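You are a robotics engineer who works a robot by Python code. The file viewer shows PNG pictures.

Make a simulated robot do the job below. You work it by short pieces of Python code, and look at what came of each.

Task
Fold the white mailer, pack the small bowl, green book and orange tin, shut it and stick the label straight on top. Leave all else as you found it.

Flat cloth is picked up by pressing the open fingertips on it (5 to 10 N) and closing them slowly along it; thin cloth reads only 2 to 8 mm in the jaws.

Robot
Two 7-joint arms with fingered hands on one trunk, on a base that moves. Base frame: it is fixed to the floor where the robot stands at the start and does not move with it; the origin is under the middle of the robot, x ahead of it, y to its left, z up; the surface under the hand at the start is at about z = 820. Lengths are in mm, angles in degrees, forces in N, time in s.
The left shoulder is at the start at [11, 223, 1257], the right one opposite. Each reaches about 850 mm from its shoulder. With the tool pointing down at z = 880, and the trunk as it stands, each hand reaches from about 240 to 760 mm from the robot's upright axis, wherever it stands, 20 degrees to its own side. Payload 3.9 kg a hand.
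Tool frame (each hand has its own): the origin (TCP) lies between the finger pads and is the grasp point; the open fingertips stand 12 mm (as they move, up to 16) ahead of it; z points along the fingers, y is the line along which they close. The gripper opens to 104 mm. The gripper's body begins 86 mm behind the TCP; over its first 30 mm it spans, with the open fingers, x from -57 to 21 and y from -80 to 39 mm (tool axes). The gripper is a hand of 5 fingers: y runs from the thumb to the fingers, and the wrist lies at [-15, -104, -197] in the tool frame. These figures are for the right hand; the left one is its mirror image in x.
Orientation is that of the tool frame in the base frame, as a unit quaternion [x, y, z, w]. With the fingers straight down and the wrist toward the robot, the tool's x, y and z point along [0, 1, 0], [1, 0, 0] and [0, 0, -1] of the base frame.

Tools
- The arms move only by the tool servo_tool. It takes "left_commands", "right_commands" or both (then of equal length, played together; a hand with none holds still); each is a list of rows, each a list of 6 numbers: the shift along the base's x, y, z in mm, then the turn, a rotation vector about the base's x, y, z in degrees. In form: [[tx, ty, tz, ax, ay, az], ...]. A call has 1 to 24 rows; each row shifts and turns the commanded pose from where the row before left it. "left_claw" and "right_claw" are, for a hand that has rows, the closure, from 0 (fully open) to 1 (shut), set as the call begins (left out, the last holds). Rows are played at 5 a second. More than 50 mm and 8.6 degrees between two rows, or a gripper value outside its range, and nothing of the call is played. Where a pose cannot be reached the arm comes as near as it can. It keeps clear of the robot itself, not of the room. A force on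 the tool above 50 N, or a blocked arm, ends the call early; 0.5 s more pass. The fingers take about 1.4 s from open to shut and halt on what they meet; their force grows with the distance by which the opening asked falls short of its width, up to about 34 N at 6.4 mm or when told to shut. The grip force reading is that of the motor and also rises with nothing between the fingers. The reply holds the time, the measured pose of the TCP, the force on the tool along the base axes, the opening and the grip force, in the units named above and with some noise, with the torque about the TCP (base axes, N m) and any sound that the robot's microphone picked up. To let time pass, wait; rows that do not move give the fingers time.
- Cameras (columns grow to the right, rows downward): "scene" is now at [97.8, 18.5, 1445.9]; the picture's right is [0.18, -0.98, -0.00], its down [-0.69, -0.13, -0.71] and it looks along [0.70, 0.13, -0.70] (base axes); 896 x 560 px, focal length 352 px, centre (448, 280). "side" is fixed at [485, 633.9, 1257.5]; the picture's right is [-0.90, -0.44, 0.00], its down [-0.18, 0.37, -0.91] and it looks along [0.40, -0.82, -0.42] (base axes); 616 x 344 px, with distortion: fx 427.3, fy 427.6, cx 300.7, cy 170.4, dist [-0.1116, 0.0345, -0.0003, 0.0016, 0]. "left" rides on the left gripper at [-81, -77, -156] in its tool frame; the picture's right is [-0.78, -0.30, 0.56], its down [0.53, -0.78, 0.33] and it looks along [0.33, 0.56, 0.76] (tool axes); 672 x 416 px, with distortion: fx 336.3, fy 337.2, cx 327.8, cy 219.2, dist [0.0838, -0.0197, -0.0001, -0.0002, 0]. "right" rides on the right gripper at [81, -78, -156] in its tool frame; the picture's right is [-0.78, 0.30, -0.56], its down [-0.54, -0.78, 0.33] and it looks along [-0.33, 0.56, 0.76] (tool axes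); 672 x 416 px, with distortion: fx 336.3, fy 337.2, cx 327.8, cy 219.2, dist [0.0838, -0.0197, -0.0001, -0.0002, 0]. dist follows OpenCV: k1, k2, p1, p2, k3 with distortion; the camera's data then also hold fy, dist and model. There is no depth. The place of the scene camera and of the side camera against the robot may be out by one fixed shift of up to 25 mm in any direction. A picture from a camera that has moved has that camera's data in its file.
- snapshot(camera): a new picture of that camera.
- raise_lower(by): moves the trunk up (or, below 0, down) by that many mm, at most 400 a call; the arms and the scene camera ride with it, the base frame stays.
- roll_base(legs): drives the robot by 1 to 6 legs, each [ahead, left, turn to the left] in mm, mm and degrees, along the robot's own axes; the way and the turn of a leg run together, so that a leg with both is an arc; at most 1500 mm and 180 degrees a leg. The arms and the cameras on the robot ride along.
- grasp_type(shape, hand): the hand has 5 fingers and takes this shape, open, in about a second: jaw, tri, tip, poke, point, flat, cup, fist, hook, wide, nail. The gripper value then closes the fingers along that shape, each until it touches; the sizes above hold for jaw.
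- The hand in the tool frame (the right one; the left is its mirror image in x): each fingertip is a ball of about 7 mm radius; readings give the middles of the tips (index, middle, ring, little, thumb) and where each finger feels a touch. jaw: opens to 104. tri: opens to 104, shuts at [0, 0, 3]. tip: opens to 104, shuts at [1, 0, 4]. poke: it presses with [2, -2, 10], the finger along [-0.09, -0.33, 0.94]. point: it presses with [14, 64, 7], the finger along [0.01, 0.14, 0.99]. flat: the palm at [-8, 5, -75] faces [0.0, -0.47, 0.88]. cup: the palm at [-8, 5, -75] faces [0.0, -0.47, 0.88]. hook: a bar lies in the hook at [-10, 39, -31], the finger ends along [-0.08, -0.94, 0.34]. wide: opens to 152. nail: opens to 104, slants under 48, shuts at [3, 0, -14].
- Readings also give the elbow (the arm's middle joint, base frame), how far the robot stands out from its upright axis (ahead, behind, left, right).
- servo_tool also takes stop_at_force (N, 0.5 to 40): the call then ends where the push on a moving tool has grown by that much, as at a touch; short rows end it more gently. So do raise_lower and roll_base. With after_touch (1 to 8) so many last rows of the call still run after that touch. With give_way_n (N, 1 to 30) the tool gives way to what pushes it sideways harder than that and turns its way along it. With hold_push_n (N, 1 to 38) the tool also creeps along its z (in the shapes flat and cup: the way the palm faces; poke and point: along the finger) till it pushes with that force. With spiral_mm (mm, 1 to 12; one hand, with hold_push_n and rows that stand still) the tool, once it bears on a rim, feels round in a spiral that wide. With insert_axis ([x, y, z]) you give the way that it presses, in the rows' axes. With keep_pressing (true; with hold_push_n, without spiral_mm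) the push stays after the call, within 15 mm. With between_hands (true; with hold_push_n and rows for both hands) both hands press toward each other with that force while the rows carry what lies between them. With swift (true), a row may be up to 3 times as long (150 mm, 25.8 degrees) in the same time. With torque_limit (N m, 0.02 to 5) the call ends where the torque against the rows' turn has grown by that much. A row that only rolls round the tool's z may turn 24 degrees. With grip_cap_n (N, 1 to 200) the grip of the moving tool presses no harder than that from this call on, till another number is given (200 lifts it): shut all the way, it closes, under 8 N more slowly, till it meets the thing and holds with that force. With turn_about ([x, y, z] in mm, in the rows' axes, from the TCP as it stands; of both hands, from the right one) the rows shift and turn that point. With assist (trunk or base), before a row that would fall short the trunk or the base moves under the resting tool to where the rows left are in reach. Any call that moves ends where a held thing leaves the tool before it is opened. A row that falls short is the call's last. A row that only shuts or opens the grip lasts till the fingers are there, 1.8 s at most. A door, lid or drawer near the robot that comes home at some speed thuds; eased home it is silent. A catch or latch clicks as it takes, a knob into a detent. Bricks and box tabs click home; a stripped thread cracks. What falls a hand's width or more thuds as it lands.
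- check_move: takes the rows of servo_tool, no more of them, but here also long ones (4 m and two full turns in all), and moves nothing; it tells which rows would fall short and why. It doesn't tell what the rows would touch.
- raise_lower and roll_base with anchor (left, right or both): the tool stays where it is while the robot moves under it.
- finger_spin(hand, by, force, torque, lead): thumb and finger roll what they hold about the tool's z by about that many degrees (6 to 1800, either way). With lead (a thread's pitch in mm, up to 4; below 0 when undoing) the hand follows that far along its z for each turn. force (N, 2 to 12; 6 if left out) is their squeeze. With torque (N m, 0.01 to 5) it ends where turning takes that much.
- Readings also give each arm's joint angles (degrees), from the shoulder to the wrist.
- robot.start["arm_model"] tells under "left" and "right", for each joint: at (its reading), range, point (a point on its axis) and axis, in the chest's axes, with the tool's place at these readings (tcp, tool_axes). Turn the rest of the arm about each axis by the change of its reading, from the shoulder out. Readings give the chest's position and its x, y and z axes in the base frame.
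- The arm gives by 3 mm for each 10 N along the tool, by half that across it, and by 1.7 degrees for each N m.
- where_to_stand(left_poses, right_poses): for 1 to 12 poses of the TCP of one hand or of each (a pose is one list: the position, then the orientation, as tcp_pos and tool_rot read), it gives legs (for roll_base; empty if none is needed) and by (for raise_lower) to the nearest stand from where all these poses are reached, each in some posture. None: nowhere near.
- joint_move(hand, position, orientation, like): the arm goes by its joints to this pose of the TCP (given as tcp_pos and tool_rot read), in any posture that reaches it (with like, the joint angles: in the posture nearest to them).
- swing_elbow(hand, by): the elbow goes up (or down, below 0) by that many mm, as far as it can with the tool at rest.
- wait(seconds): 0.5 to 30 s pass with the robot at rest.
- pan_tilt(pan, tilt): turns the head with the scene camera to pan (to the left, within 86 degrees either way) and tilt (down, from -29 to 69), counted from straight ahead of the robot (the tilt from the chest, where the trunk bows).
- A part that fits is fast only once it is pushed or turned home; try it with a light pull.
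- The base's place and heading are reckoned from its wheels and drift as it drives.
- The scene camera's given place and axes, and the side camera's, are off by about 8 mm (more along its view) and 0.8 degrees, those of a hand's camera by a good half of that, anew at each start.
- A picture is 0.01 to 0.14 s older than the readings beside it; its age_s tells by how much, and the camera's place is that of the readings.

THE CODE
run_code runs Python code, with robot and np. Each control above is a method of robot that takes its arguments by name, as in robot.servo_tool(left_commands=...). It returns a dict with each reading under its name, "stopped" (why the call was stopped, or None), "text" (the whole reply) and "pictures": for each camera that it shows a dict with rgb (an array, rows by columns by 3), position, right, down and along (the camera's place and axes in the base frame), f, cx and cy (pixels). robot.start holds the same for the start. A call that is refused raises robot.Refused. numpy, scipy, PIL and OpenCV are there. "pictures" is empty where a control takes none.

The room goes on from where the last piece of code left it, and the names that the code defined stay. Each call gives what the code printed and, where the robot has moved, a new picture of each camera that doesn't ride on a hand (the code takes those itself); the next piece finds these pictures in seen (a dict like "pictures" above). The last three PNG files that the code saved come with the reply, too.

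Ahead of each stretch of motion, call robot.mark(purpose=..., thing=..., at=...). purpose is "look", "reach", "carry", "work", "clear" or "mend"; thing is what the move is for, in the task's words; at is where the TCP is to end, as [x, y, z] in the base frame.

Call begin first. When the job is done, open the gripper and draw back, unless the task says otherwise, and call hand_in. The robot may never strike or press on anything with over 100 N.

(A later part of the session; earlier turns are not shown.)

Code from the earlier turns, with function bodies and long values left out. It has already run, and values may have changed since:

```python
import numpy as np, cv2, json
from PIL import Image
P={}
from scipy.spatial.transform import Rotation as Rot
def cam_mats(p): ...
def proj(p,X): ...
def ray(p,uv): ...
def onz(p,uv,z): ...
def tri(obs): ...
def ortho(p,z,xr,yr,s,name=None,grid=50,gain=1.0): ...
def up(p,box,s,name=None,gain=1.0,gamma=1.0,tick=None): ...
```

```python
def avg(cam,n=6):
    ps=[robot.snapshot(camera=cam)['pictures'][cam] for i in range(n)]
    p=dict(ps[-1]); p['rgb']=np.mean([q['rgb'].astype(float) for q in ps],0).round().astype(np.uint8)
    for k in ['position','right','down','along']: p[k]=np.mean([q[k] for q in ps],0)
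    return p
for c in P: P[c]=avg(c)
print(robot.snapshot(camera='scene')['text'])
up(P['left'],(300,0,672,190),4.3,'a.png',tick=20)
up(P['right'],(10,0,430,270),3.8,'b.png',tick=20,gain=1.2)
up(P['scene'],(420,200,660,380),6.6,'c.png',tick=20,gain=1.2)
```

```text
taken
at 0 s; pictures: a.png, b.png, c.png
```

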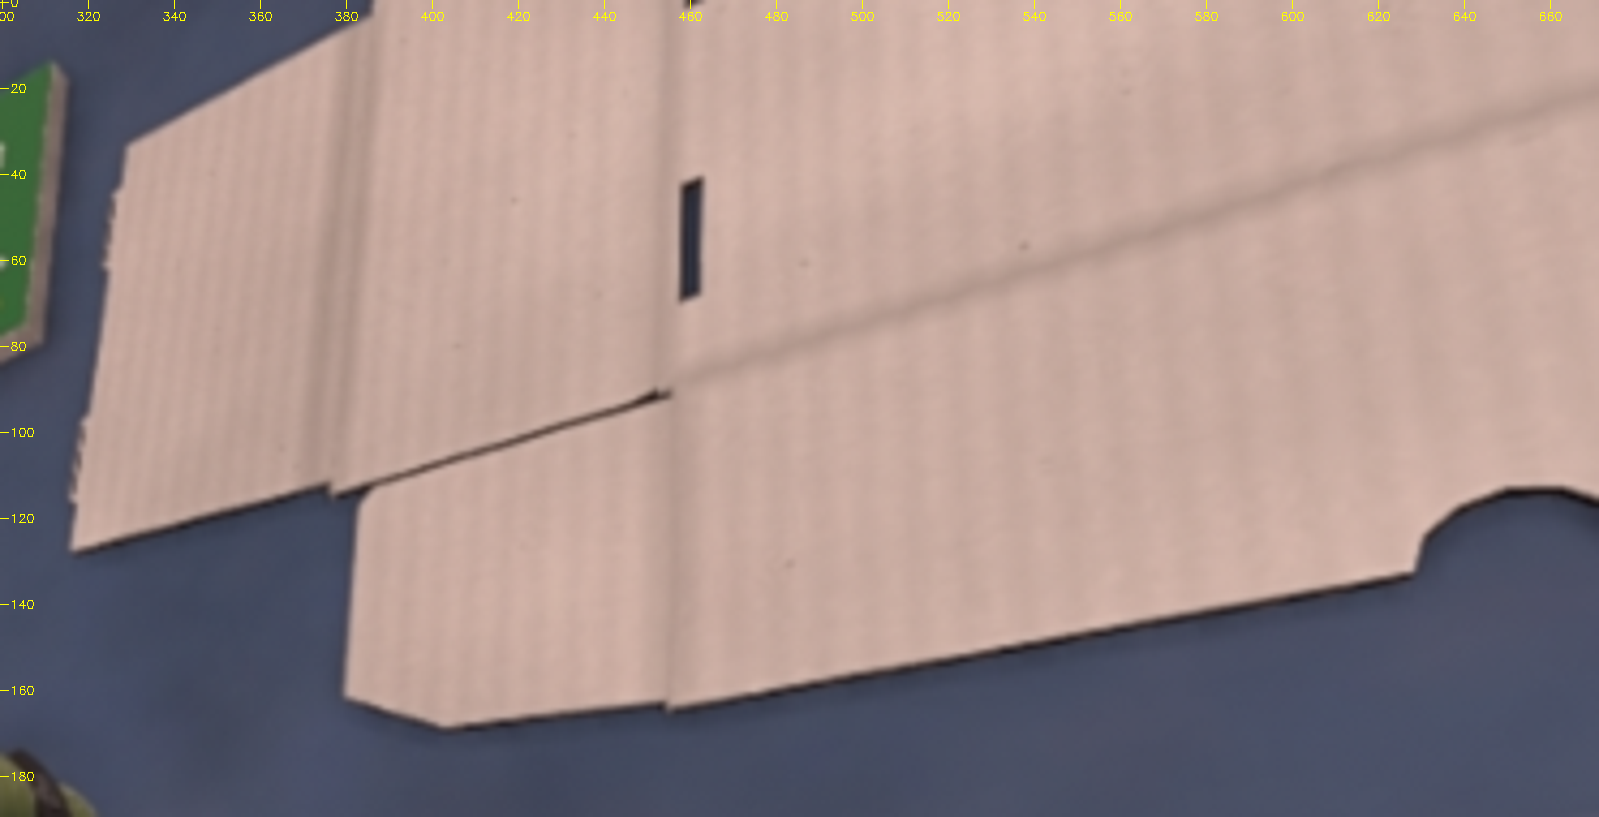

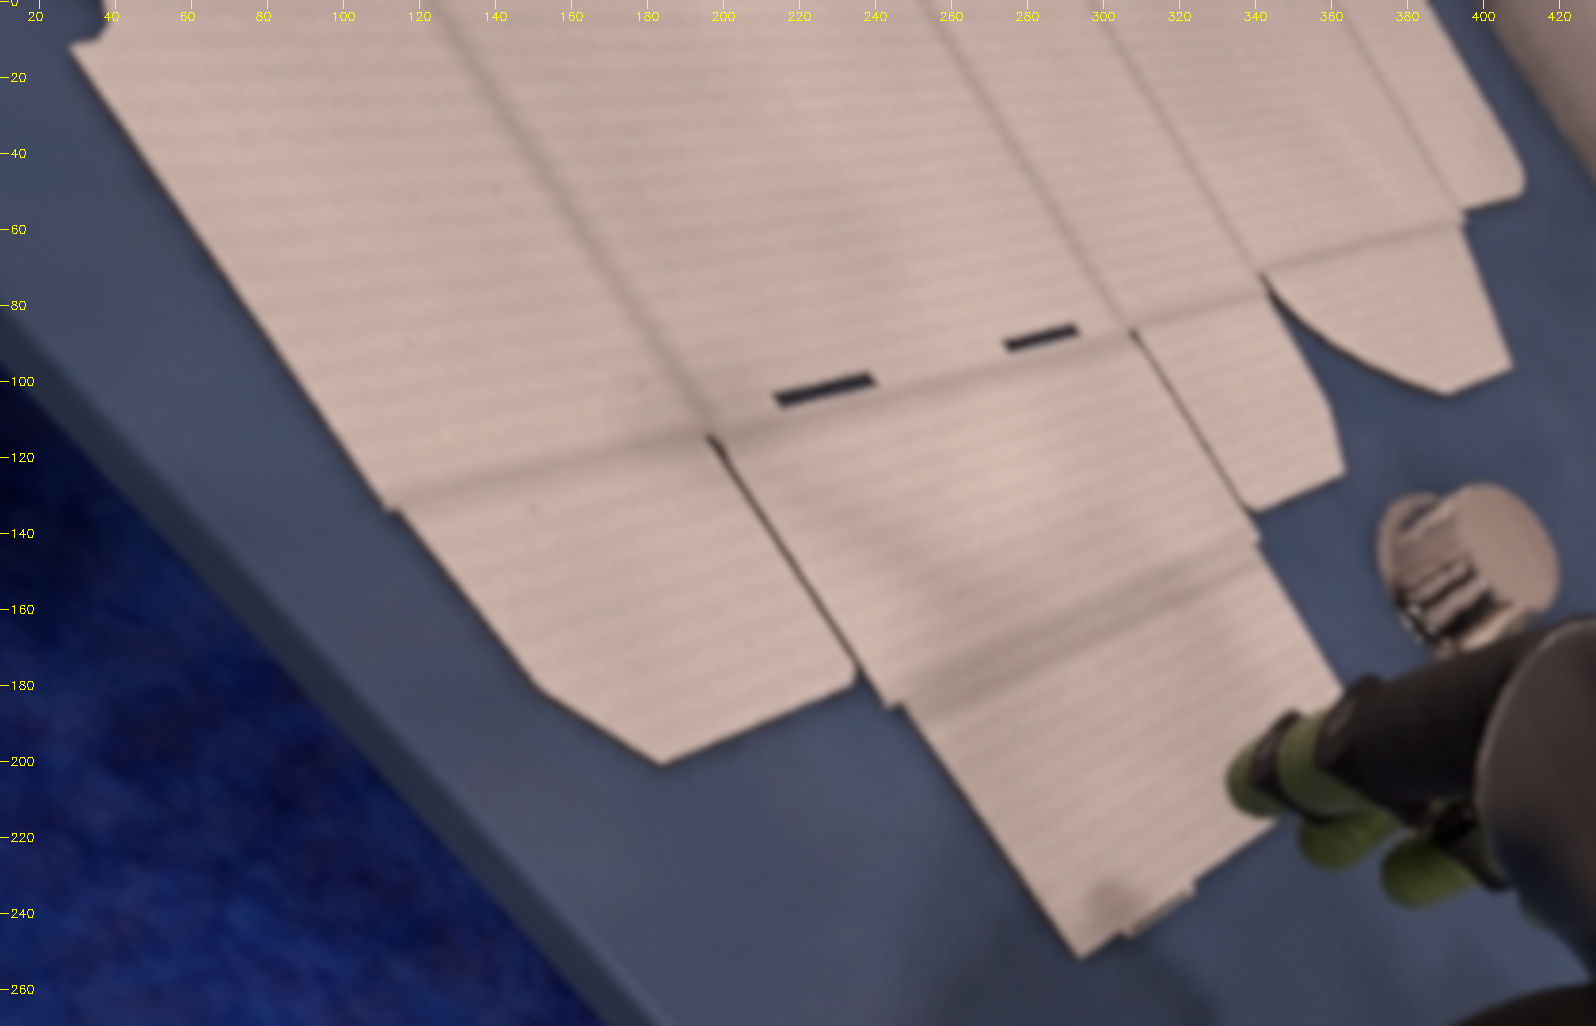

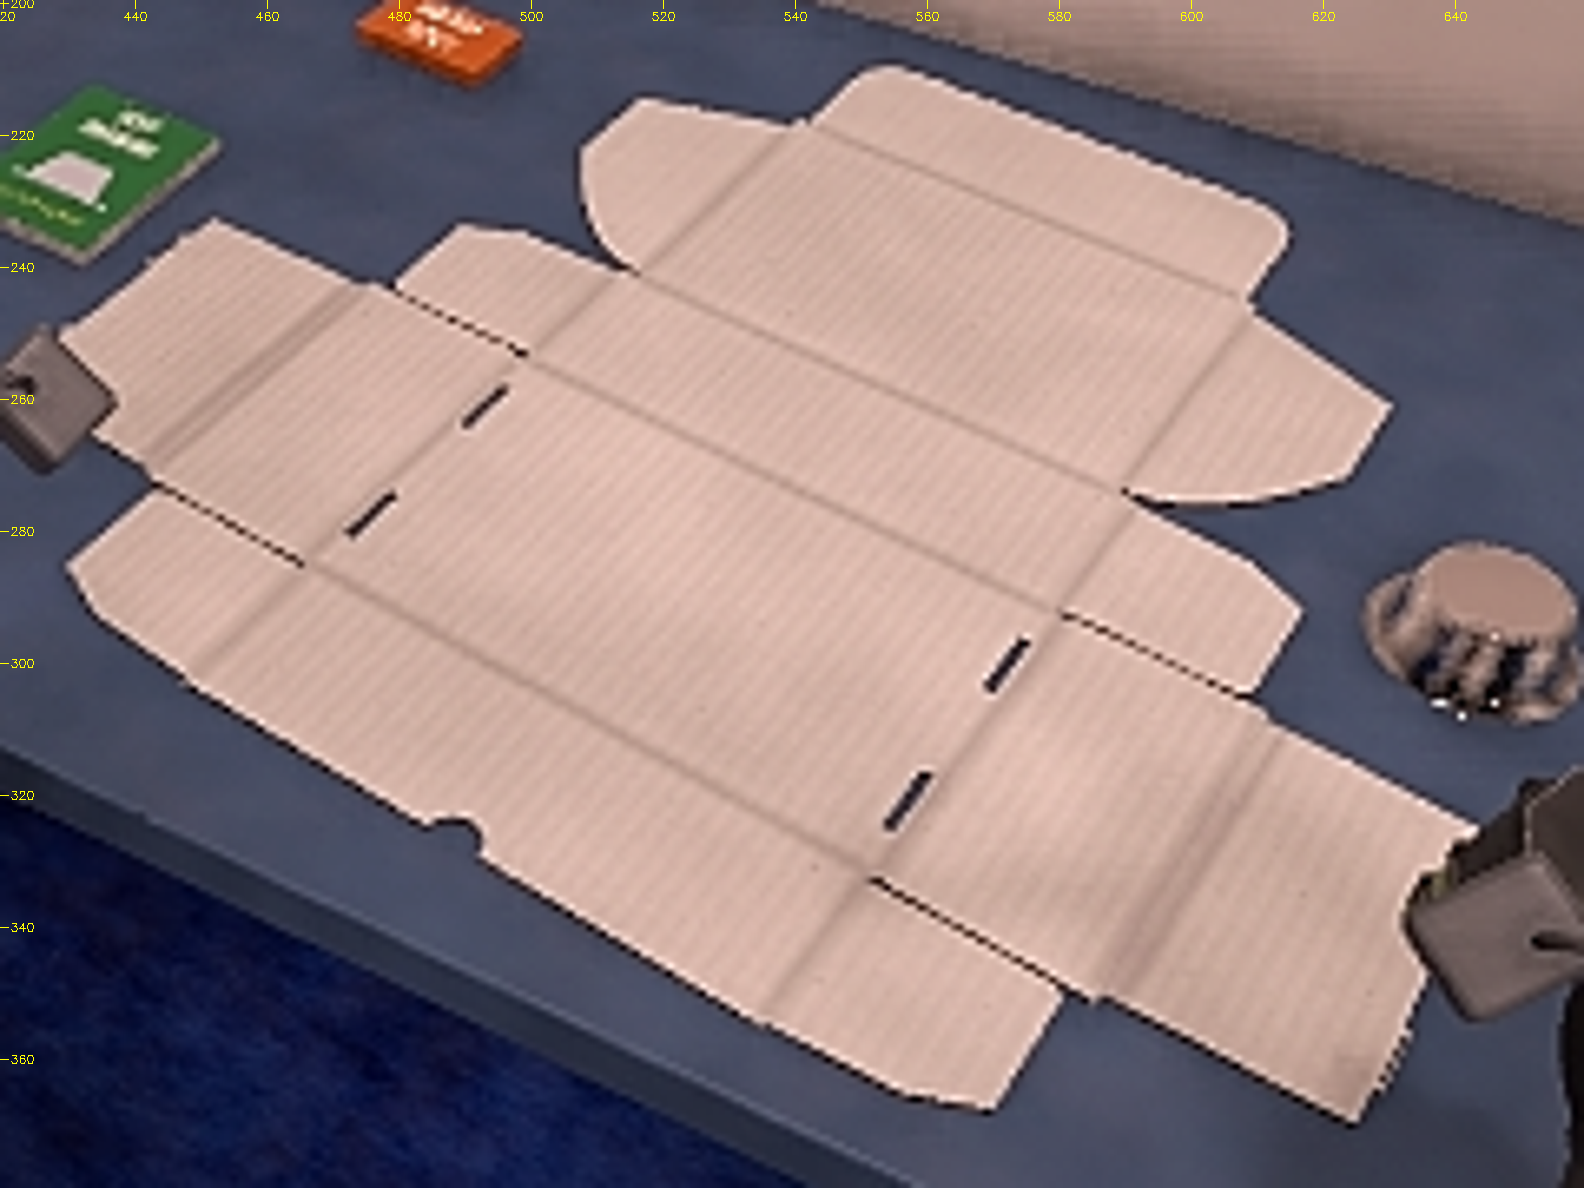

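```python
from scipy.optimize import least_squares
def cv(box,s,d): return {k:(box[0]+v[0]/s-0.5,box[1]+v[1]/s-0.5) for k,v in d.items()}
O={}
O['scene']=cv((420,200),6.6,dict(FL=(305,566),FR=(870,879),BR=(1060,614),BL=(527,354),sL1=(371,514),sL2=(485,407),sR1=(908,801),sR2=(1007,665),
 feLo=(66,567),feLc=(97,616),feRo=(993,1110),feRc=(905,1095),fwR=(760,1024),nL=(430,826),nR=(481,858),beLo=(459,225),beRo=(1304,610),iLb=(215,218),iRf=(1355,1123),iRb=(1480,829),
 oRf=(1095,1002),oRb=(1268,711),oLb=(376,282),lhL=(637,274),lhR=(1122,491),lfL=(808,121),lfR=(1250,303),dLt=(641,99),dL2=(582,148),dRt=(1393,406),dR2=(1351,477)))
O['left']=cv((300,0),4.3,dict(FL=(670,393),sL1=(691,240),feLo=(344,696),feLc=(446,728),fwL=(668,712),nL=(1416,572),iLf=(71,551),iLb=(128,146),oLf=(332,496)))
O['right']=cv((10,0),3.8,dict(FR=(709,436),BR=(1131,330),sR1=(825,390),sR2=(1041,338),fwR=(386,512),nR=(69,46),feRo=(661,766),feRc=(537,689),iRf=(1080,959),oRf=(886,709),oRb=(1261,540),beRo=(1346,473),lhR=(1260,272),lfR=(1465,215),dRt=(1514,367),dR2=(1447,396)))
O['side']=cv((120,130),4.5,dict(FL=(948,573),BL=(726,398),BR=(1126,259),sL1=(897,520),sL2=(782,430),sR2=(1170,289),feLo=(888,726),feLc=(974,718),fwL=(1083,681),nL=(1292,573),nR=(1335,552),iLf=(565,720),iLb=(392,521),oLf=(772,650),oLb=(567,453),beLo=(520,387),beRo=(1147,185),lhL=(650,322),lhR=(1015,209),lfL=(513,211),lfR=(845,120),dLt=(417,264),dL2=(463,307),dRt=(972,111),iRb=(1350,188),oRb=(1235,220)))
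def adj(p,x):
    q=dict(p); q['position']=np.array(p['position'])+x[:3]; Rm=Rot.from_rotvec(np.radians(x[3:6])).as_matrix()
    for k in ['right','down','along']: q[k]=Rm@np.array(p[k])
    return q
def tips(r,h):
    Rm=Rot.from_quat(r[h+'_tool_rot']).as_matrix(); return np.array(r[h+'_tcp_pos'])+np.array(r[h+'_fingertips'])@Rm.T
S0=robot.start
ims=[]
for c,box,s in [('scene',(370,250,430,330),8),('scene',(630,350,690,430),8),('side',(340,220,490,300),8)]:
    im=up(P[c],box,s,gamma=0.7)
    for h in ['left','right']:
        for u in proj(P[c],tips(S0,h)):
            cv2.circle(im,(int((u[0]-box[0]+.5)*s),int((u[1]-box[1]+.5)*s)),4,(255,0,0),-1)
    ims.append(im)
Image.fromarray(np.hstack(ims)).save('a.png')
ims=[]
for c,box,s in [('left',(200,150,420,416),4),('right',(250,150,470,416),4)]:
    im=up(P[c],box,s,gamma=0.7)
    for u in proj(P[c],tips(S0,c)):
        cv2.circle(im,(int((u[0]-box[0]+.5)*s),int((u[1]-box[1]+.5)*s)),4,(255,0,0),-1)
    ims.append(im)
Image.fromarray(np.hstack(ims)).save('b.png')
names=sorted({k for c in O for k in O[c]}); cams=list(O)
X0=np.array([tri([(P[c],O[c][k]) for c in cams if k in O[c]])[0] for k in names])
def res(x):
    out=[];X=x[24:].reshape(-1,3)
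    for i,c in enumerate(cams):
        d=x[6*i:6*i+6];q=adj(P[c],d)
        ks=list(O[c]); out.append(((proj(q,X[[names.index(k) for k in ks]])-np.array([O[c][k] for k in ks]))/0.4).ravel())
        out.append(d[:3]/(15 if c in('scene','side') else 3)); out.append(d[3:]/(0.6 if c in('scene','side') else 0.3))
    zb=X[[names.index(k) for k in ['FL','FR','BL','BR','sL1','sL2','sR1','sR2']],2]
    out.append((zb-zb.mean())/0.3)
    return np.concatenate(out)
sol=least_squares(res,np.r_[np.zeros(24),X0.ravel()])
print(sol.cost); print(dict(zip(cams,sol.x[:24].reshape(4,6).round(2).tolist())))
XB=dict(zip(names,sol.x[24:].reshape(-1,3)))
C0=np.mean([XB[k] for k in ['FL','FR','BL','BR']],0)
vv=XB['FL']-XB['FR']+XB['BL']-XB['BR']; th=np.degrees(np.arctan2(-vv[0],vv[1])); print(C0,th)
Rb=Rot.from_euler('z',th,degrees=True).as_matrix()
for k in names: print(k,((XB[k]-C0)@Rb).round(1),[c for c in cams if k in O[c]])
```

```text
13.533915203591285
{'scene': [-11.83, 3.46, 6.93, 0.23, -0.1, -0.86], 'left': [-0.22, -0.87, -3.94, -0.03, 0.15, 0.15], 'right': [0.69, 0.77, 3.67, 0.07, -0.02, 0.12], 'side': [0.02, -0.98, -0.37, -0.04, 0.1, -0.22]}
[707.00550853 -55.08018404 830.33912072] -29.38209713493072
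BL [ 76.8 117.2   0. ] ['scene', 'side']
BR [  76.6 -115.6    0. ] ['scene', 'right', 'side']
FL [-7.680e+01  1.159e+02 -1.000e-01] ['scene', 'left', 'side']
FR [ -76.6 -117.5    0. ] ['scene', 'right']
beLo [131.2 188.    1.9] ['scene', 'side']
beRo [ 134.2 -184.7    0.2] ['scene', 'right', 'side']
dL2 [213.6 176.6   1.4] ['scene', 'side']
dLt [265.6 176.6   1.5] ['scene', 'side']
dR2 [ 213.5 -172.7    1.3] ['scene', 'right']
dRt [ 266.9 -171.5    1.3] ['scene', 'right', 'side']
feLc [-146.8  160.4    0.6] ['scene', 'left', 'side']
feLo [-133.5  186.     0. ] ['scene', 'left', 'side']
feRc [-145.3 -163.7    2.2] ['scene', 'right']
feRo [-130.2 -186.9   -3.1] ['scene', 'right']
fwL [-150.8  115.4   -1.9] ['left', 'side']
fwR [-149.1 -117.2   -2. ] ['scene', 'right']
iLb [ 68.8 275.    1.1] ['scene', 'left', 'side']
iLf [-71.3 273.8   0.9] ['left', 'side']
iRb [  66.3 -267.6    3.4] ['scene', 'side']
iRf [ -64.3 -274.5   -4.5] ['scene', 'right']
lfL [300.2 107.7  -1.1] ['scene', 'side']
lfR [ 297.  -102.6    0.9] ['scene', 'right', 'side']
lhL [152.8 110.3   0. ] ['scene', 'side']
lhR [ 151.2 -106.8    0.9] ['scene', 'right', 'side']
nL [-149.     9.1   -2. ] ['scene', 'left', 'side']
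nR [-150.1  -12.6   -0.4] ['scene', 'right', 'side']
oLb [ 77.2 194.2  -0.6] ['scene', 'side']
oLf [-76.5 194.7  -1.1] ['left', 'side']
oRb [  78.3 -193.7   -0.8] ['scene', 'right', 'side']
oRf [ -75.3 -195.3   -1.2] ['scene', 'right']
sL1 [-3.910e+01  1.122e+02  1.000e-01] ['scene', 'left', 'side']
sL2 [4.010e+01 1.126e+02 1.000e-01] ['scene', 'side']
sR1 [ -39.4 -112.4    0. ] ['scene', 'right']
sR2 [  40.2 -111.3   -0. ] ['scene', 'right', 'side']
at 0 s; pictures: b.png
```

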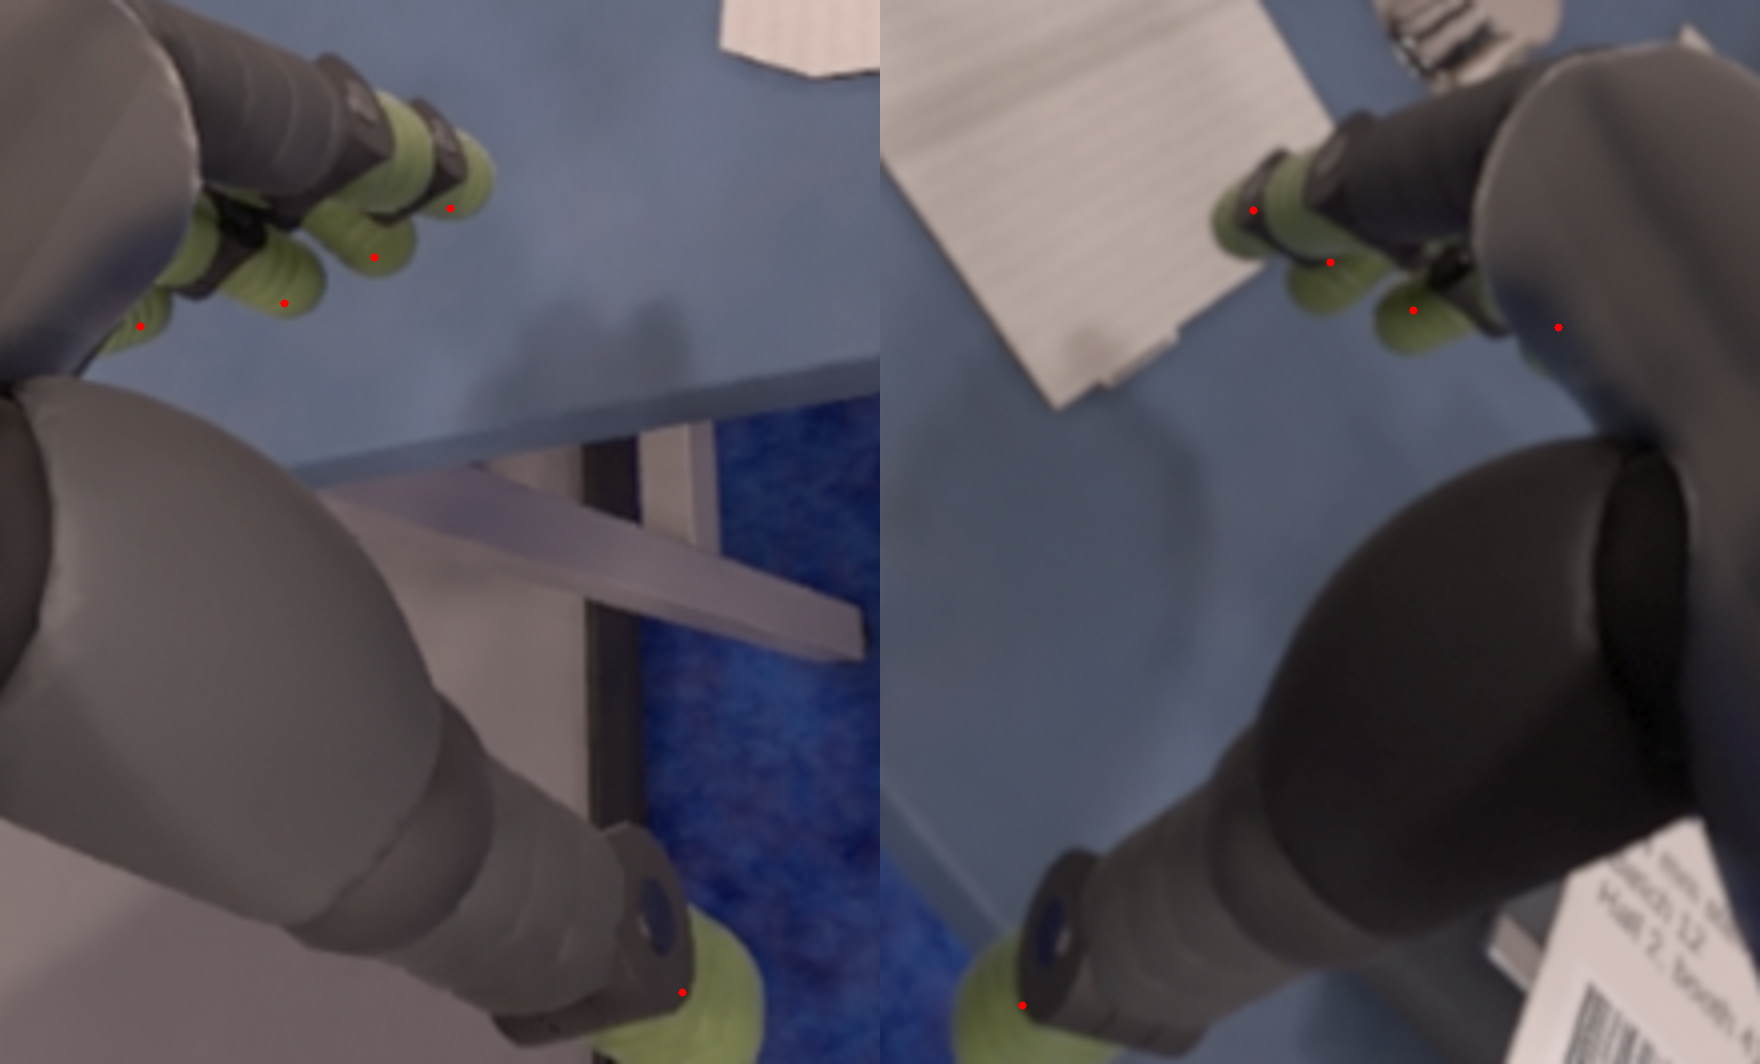

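```python
CAL=dict(zip(cams,sol.x[:24].reshape(4,6)))
robot.mark(purpose='look',thing='room for the base in front of the white mailer',at=[442,-243,949])
r=robot.pan_tilt(pan=10.5,tilt=69)
print(r['text'])
p=avg('scene',4); Pdown=p
up(p,(0,0,896,560),1.8,'a.png',gamma=0.6,tick=40)
```

```text
time: 1.3
left_tcp_pos: [546.5, 214.0, 941.8]
left_tool_rot: [0.707, 0.708, -0.001, -0.002]
left_contact_force: [-0.4, -0.1, 0.7]
left_moment: [0.06, -0.02, 0.02]
left_gripper_width: 103.6
left_grip_force: 0.0
left_shape: jaw
left_fingertips: [[-6.2, 58.2, 3.2], [10.5, 59.4, 3.3], [28.1, 60.0, -0.4], [43.0, 57.5, -19.7], [-0.5, -59.1, 2.2]]
left_joint angles: [31.5, 19.1, -18.2, 97.6, 16.2, -86.2, 19.6]
left_elbow: [190.5, 323.3, 1002.5]
right_tcp_pos: [442.1, -242.6, 948.6]
right_tool_rot: [0.707, 0.707, -0.001, -0.002]
right_contact_force: [0.7, 0.4, 0.1]
right_moment: [-0.02, -0.01, 0.02]
right_gripper_width: 103.5
right_grip_force: 0.0
right_shape: jaw
right_fingertips: [[5.5, 57.6, 2.7], [-11.8, 59.2, 3.9], [-28.1, 58.3, 0.2], [-43.2, 57.2, -18.6], [-0.2, -59.4, 1.5]]
right_joint angles: [66.6, 62.4, -84.1, 121.1, 38.6, -66.1, 68.8]
right_elbow: [165.0, -505.7, 1192.0]
trunk travel left (down, up): [-371.0, 21.0]
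robot x, y, heading: [-1.8, 0.5, 0.2]
stands out: [622.0, 318.0, 393.0, 573.0]
chest position: [-28.5, -1.8, 1256.5]
chest axes: [[1.0, 0.0, -0.0034], [0.0, 1.0, 0.0007], [0.0034, -0.0007, 1.0]]
head pan, tilt: [10.5, 68.7]
at 1 s; pictures: scene, side, a.png
```

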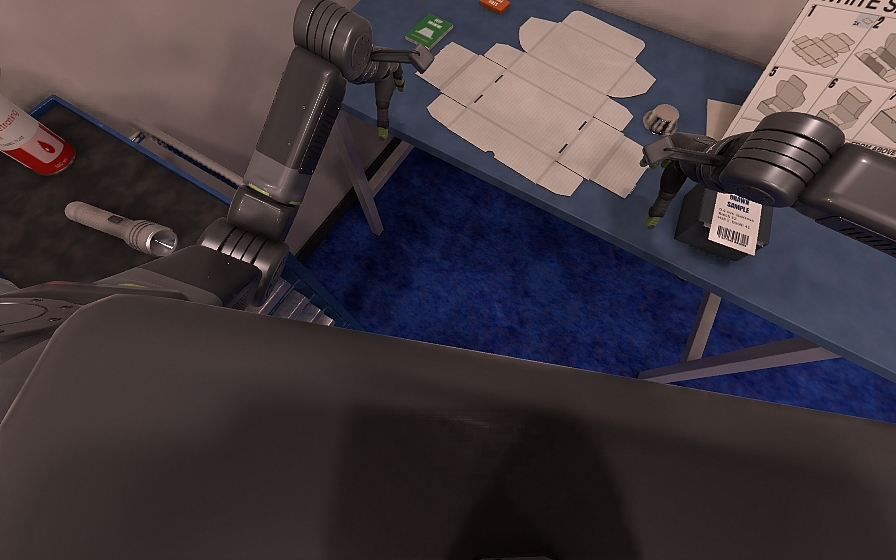

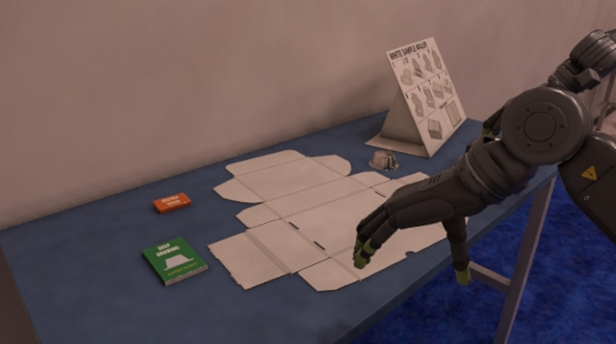

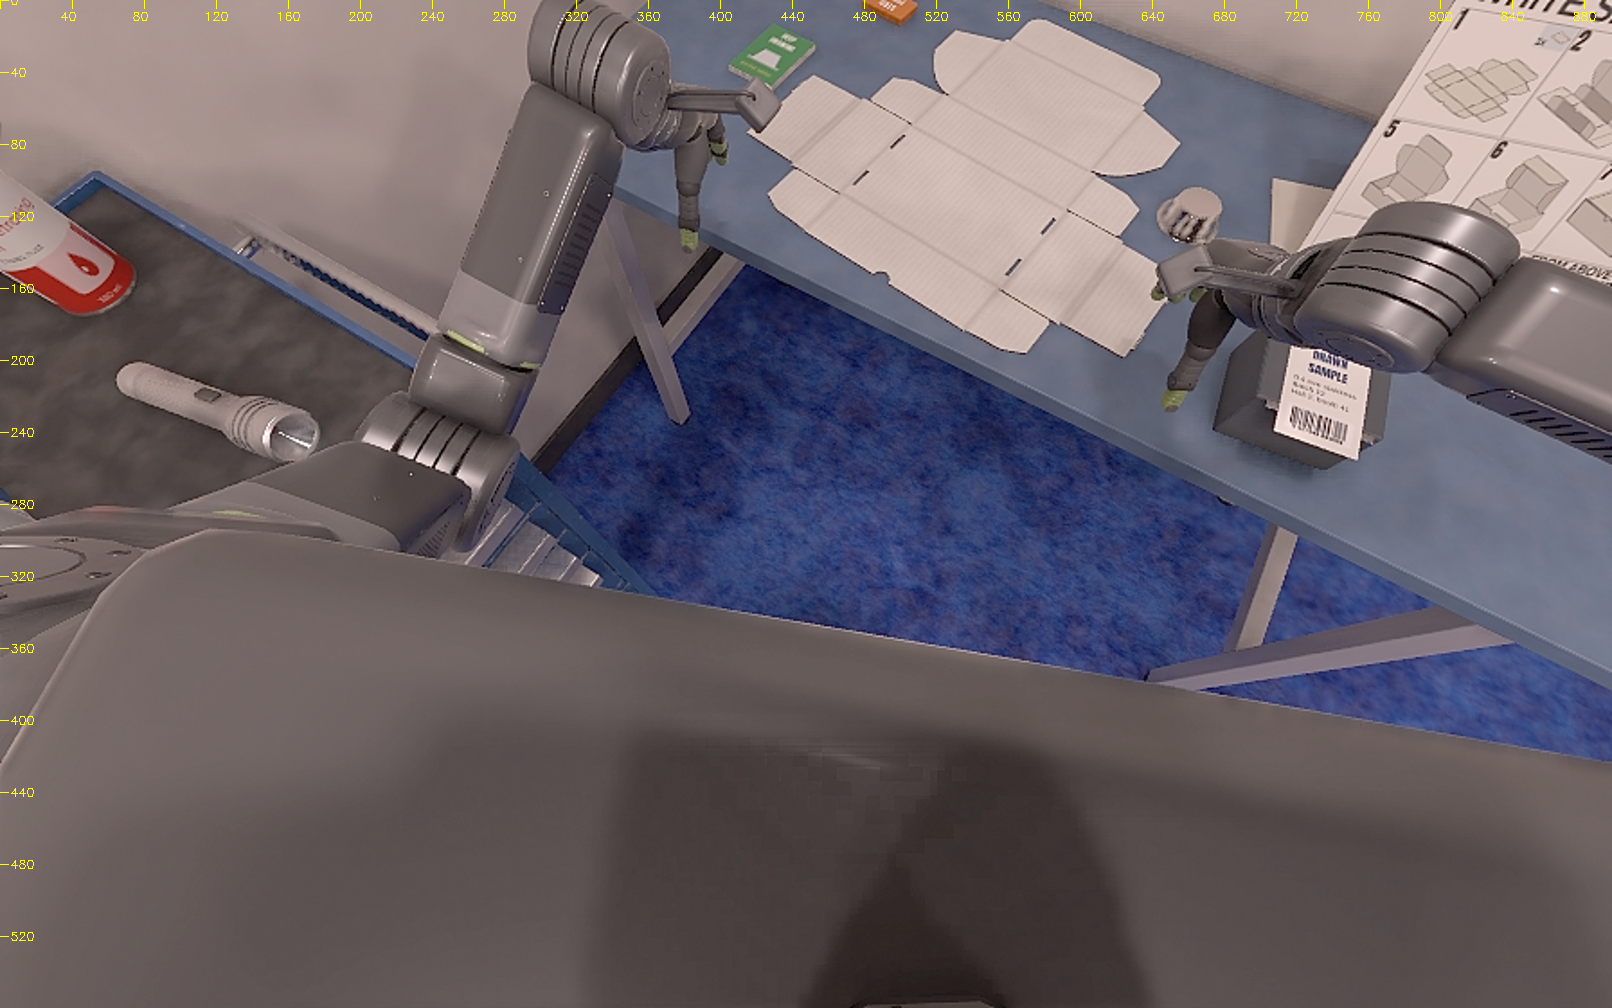

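```python
print({k:v for k,v in Pdown.items() if k!='rgb'})
up(P['scene'],(390,520,520,560),10,'a.png',gamma=0.6,tick=10)
ps=adj(P['scene'],CAL['scene']); pd=adj(Pdown,CAL['scene'])
rim=[(408.5,559),(423,550.5),(452,544),(485,551),(497.5,559)]
for z in [100,200,300,400,600,900,1200,1300]:
    q=onz(ps,rim,z); print(z,q[:,:2].round().tolist(),np.hypot(q[:,0]+2,q[:,1]).round())
for z in [60,120,180]: print('cart foot',z,onz(ps,[(355,523),(325,559)],z).round().tolist())
print('cart top far corner',tri([(ps,(100,282)),(pd,(54,95))]))
for z in [800,850,900]: print('cart top',z,onz(ps,[(282,427),(100,282),(0,337)],z).round().tolist())
print('table edge',onz(ps,[(358,284),(560,378),(760,475),(895,543)],829).round().tolist())
print('legs',onz(pd,[(378,235),(637,376)],0).round().tolist())
print('chest edge',onz(pd,[(448,345)],1330))
ortho(pd,829,(300,1200),(-750,450),1.3,'b.png',gain=1.3)
```

```text
{'position': array([  60.3,   11.6, 1408.5]), 'right': array([ 0.1816, -0.9834, -0.0013]), 'down': array([-0.9175, -0.169 , -0.3601]), 'along': array([ 0.3539,  0.0666, -0.9329]), 'f': 351.7, 'cx': 448.0, 'cy': 280.0, 'age_s': 0.039}
100 [[227.0, 174.0], [255.0, 135.0], [286.0, 50.0], [285.0, -53.0], [272.0, -92.0]] [288. 290. 292. 292. 289.]
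200 [[217.0, 163.0], [242.0, 127.0], [271.0, 48.0], [271.0, -47.0], [259.0, -84.0]] [273. 275. 277. 277. 274.]
300 [[207.0, 152.0], [230.0, 119.0], [256.0, 46.0], [256.0, -42.0], [245.0, -75.0]] [258. 261. 262. 261. 258.]
400 [[196.0, 141.0], [218.0, 110.0], [241.0, 44.0], [241.0, -36.0], [231.0, -67.0]] [243. 246. 247. 246. 242.]
600 [[175.0, 118.0], [193.0, 93.0], [212.0, 40.0], [212.0, -25.0], [203.0, -50.0]] [213. 216. 218. 215. 211.]
900 [[144.0, 84.0], [155.0, 68.0], [168.0, 33.0], [167.0, -9.0], [162.0, -25.0]] [168. 171. 173. 170. 166.]
1200 [[112.0, 50.0], [118.0, 43.0], [123.0, 27.0], [123.0, 8.0], [121.0, 1.0]] [125. 127. 128. 126. 123.]
1300 [[102.0, 39.0], [105.0, 35.0], [109.0, 25.0], [109.0, 14.0], [107.0, 9.0]] [111. 113. 113. 111. 109.]
cart foot 60 [[294.0, 377.0, 60.0], [188.0, 437.0, 60.0]]
cart foot 120 [[285.0, 362.0, 120.0], [184.0, 419.0, 120.0]]
cart foot 180 [[276.0, 347.0, 180.0], [179.0, 401.0, 180.0]]
cart top far corner (array([496.64576822, 870.79646204, 910.91246171]), [1.2, 1.2])
cart top 800 [[304.0, 375.0, 800.0], [581.0, 1043.0, 800.0], [389.0, 1116.0, 800.0]]
cart top 850 [[287.0, 348.0, 850.0], [543.0, 964.0, 850.0], [366.0, 1032.0, 850.0]]
cart top 900 [[270.0, 321.0, 900.0], [505.0, 886.0, 900.0], [342.0, 948.0, 900.0]]
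table edge [[658.0, 350.0, 829.0], [474.0, -133.0, 829.0], [349.0, -440.0, 829.0], [284.0, -589.0, 829.0]]
legs [[754.0, 465.0, 0.0], [316.0, -679.0, 0.0]]
chest edge [[  64.42761318   18.19133695 1330.        ]]
at 1 s; pictures: a.png, b.png
```

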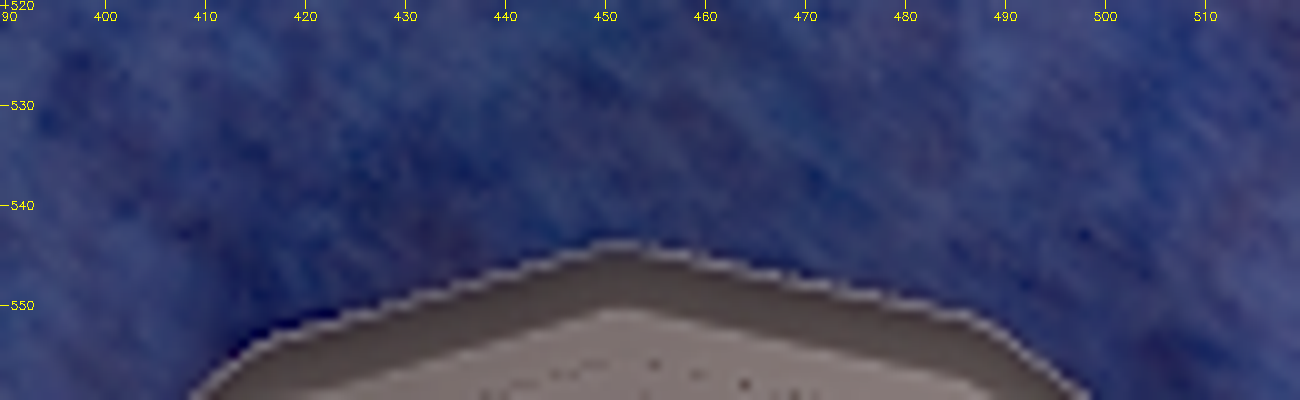

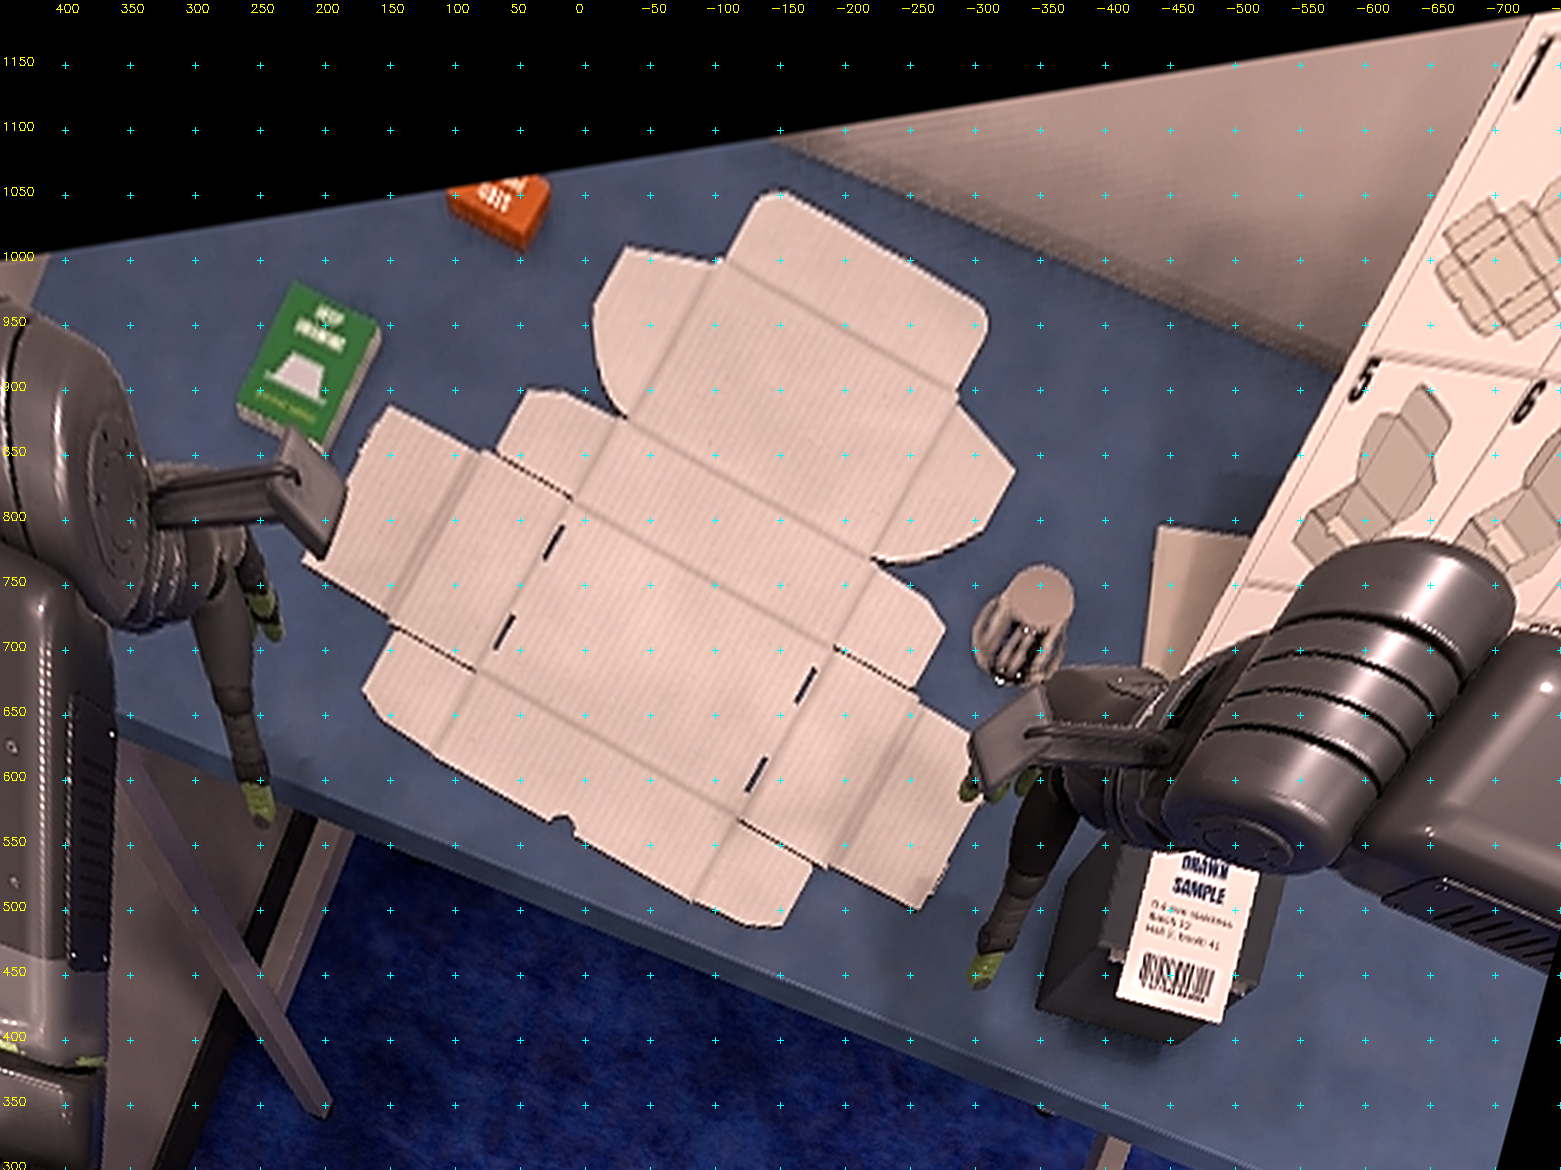

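```python
pside=adj(P['side'],CAL['side'])
ZT=829.0
def toB(X): return (np.asarray(X,float)-np.r_[C0[:2],ZT])@Rb
def frB(X): return np.asarray(X,float)@Rb.T+np.r_[C0[:2],ZT]
X,e=tri([(ps,(745,197)),(pside,(385.5,51))]); print('card TL',X.round(),toB(X).round(),e)
for n,uv in dict(cardBL=(429,157.5),cardBR=(466,117),foot=(364,143)).items():
    X=onz(pside,[uv],ZT)[0]; print(n,X.round(),toB(X).round())
for n,uv in dict(disp=(675,239),disp2=(735,260)).items():
    X=onz(pd,[uv],ZT)[0]; print(n,X.round(),toB(X).round())
X,e=tri([(ps,(646,289.5)),(adj(P['right'],CAL['right']),(402,143)),(pside,(383,152.5))]); print('bowl top',X.round(),toB(X).round(),e)
print('book',toB(onz(pside,[(142,251),(180,236),(207,265),(165,281.5)],ZT+11)).round())
print('tin',toB(onz(pside,[(152,201),(183,192),(190.5,200),(159.5,209.5)],ZT+12)).round())
print('table edge',toB(onz(ps,[(358,284),(560,378),(760,475)],829)).round())
print('back edge',toB(onz(ps,[(429,167),(560,205),(720,250)],829)).round())
for b in [(-420,-190,0),(-410,-185,0)]:
    q=frB(b); print(q.round(),np.hypot(q[0]-272,q[1]-330))
up(Pdown,(660,150,800,280),8,'a.png',gamma=0.6,tick=10)
```

```text
card TL [ 772. -444. 1087.] [ 247. -307.  258.] [1.3, 1.3]
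cardBL [ 630. -429.  829.] [ 116. -363.    0.]
cardBR [ 582. -848.  829.] [ 280. -752.    0.]
foot [ 816. -453.  829.] [ 290. -293.    0.]
disp [ 424. -348.  829.] [-103. -395.    0.]
disp2 [ 398. -453.  829.] [ -74. -499.    0.]
bowl top [ 728. -337.  855.] [ 157. -235.   26.] [1.7, 3.9, 4.1]
book [[101. 378.  11.]
 [110. 307.  11.]
 [  5. 301.  11.]
 [  2. 371.  11.]]
tin [[265. 310.  12.]
 [267. 242.  12.]
 [225. 242.  12.]
 [222. 309.  12.]]
table edge [[-241.  329.    0.]
 [-165. -182.    0.]
 [-123. -511.    0.]]
back edge [[ 334.  597.    0.]
 [ 402.   97.    0.]
 [ 469. -347.    0.]]
[248. -15. 829.] 345.42267455668485
[259. -15. 829.] 345.3697665061795
at 1 s; pictures: a.png
```

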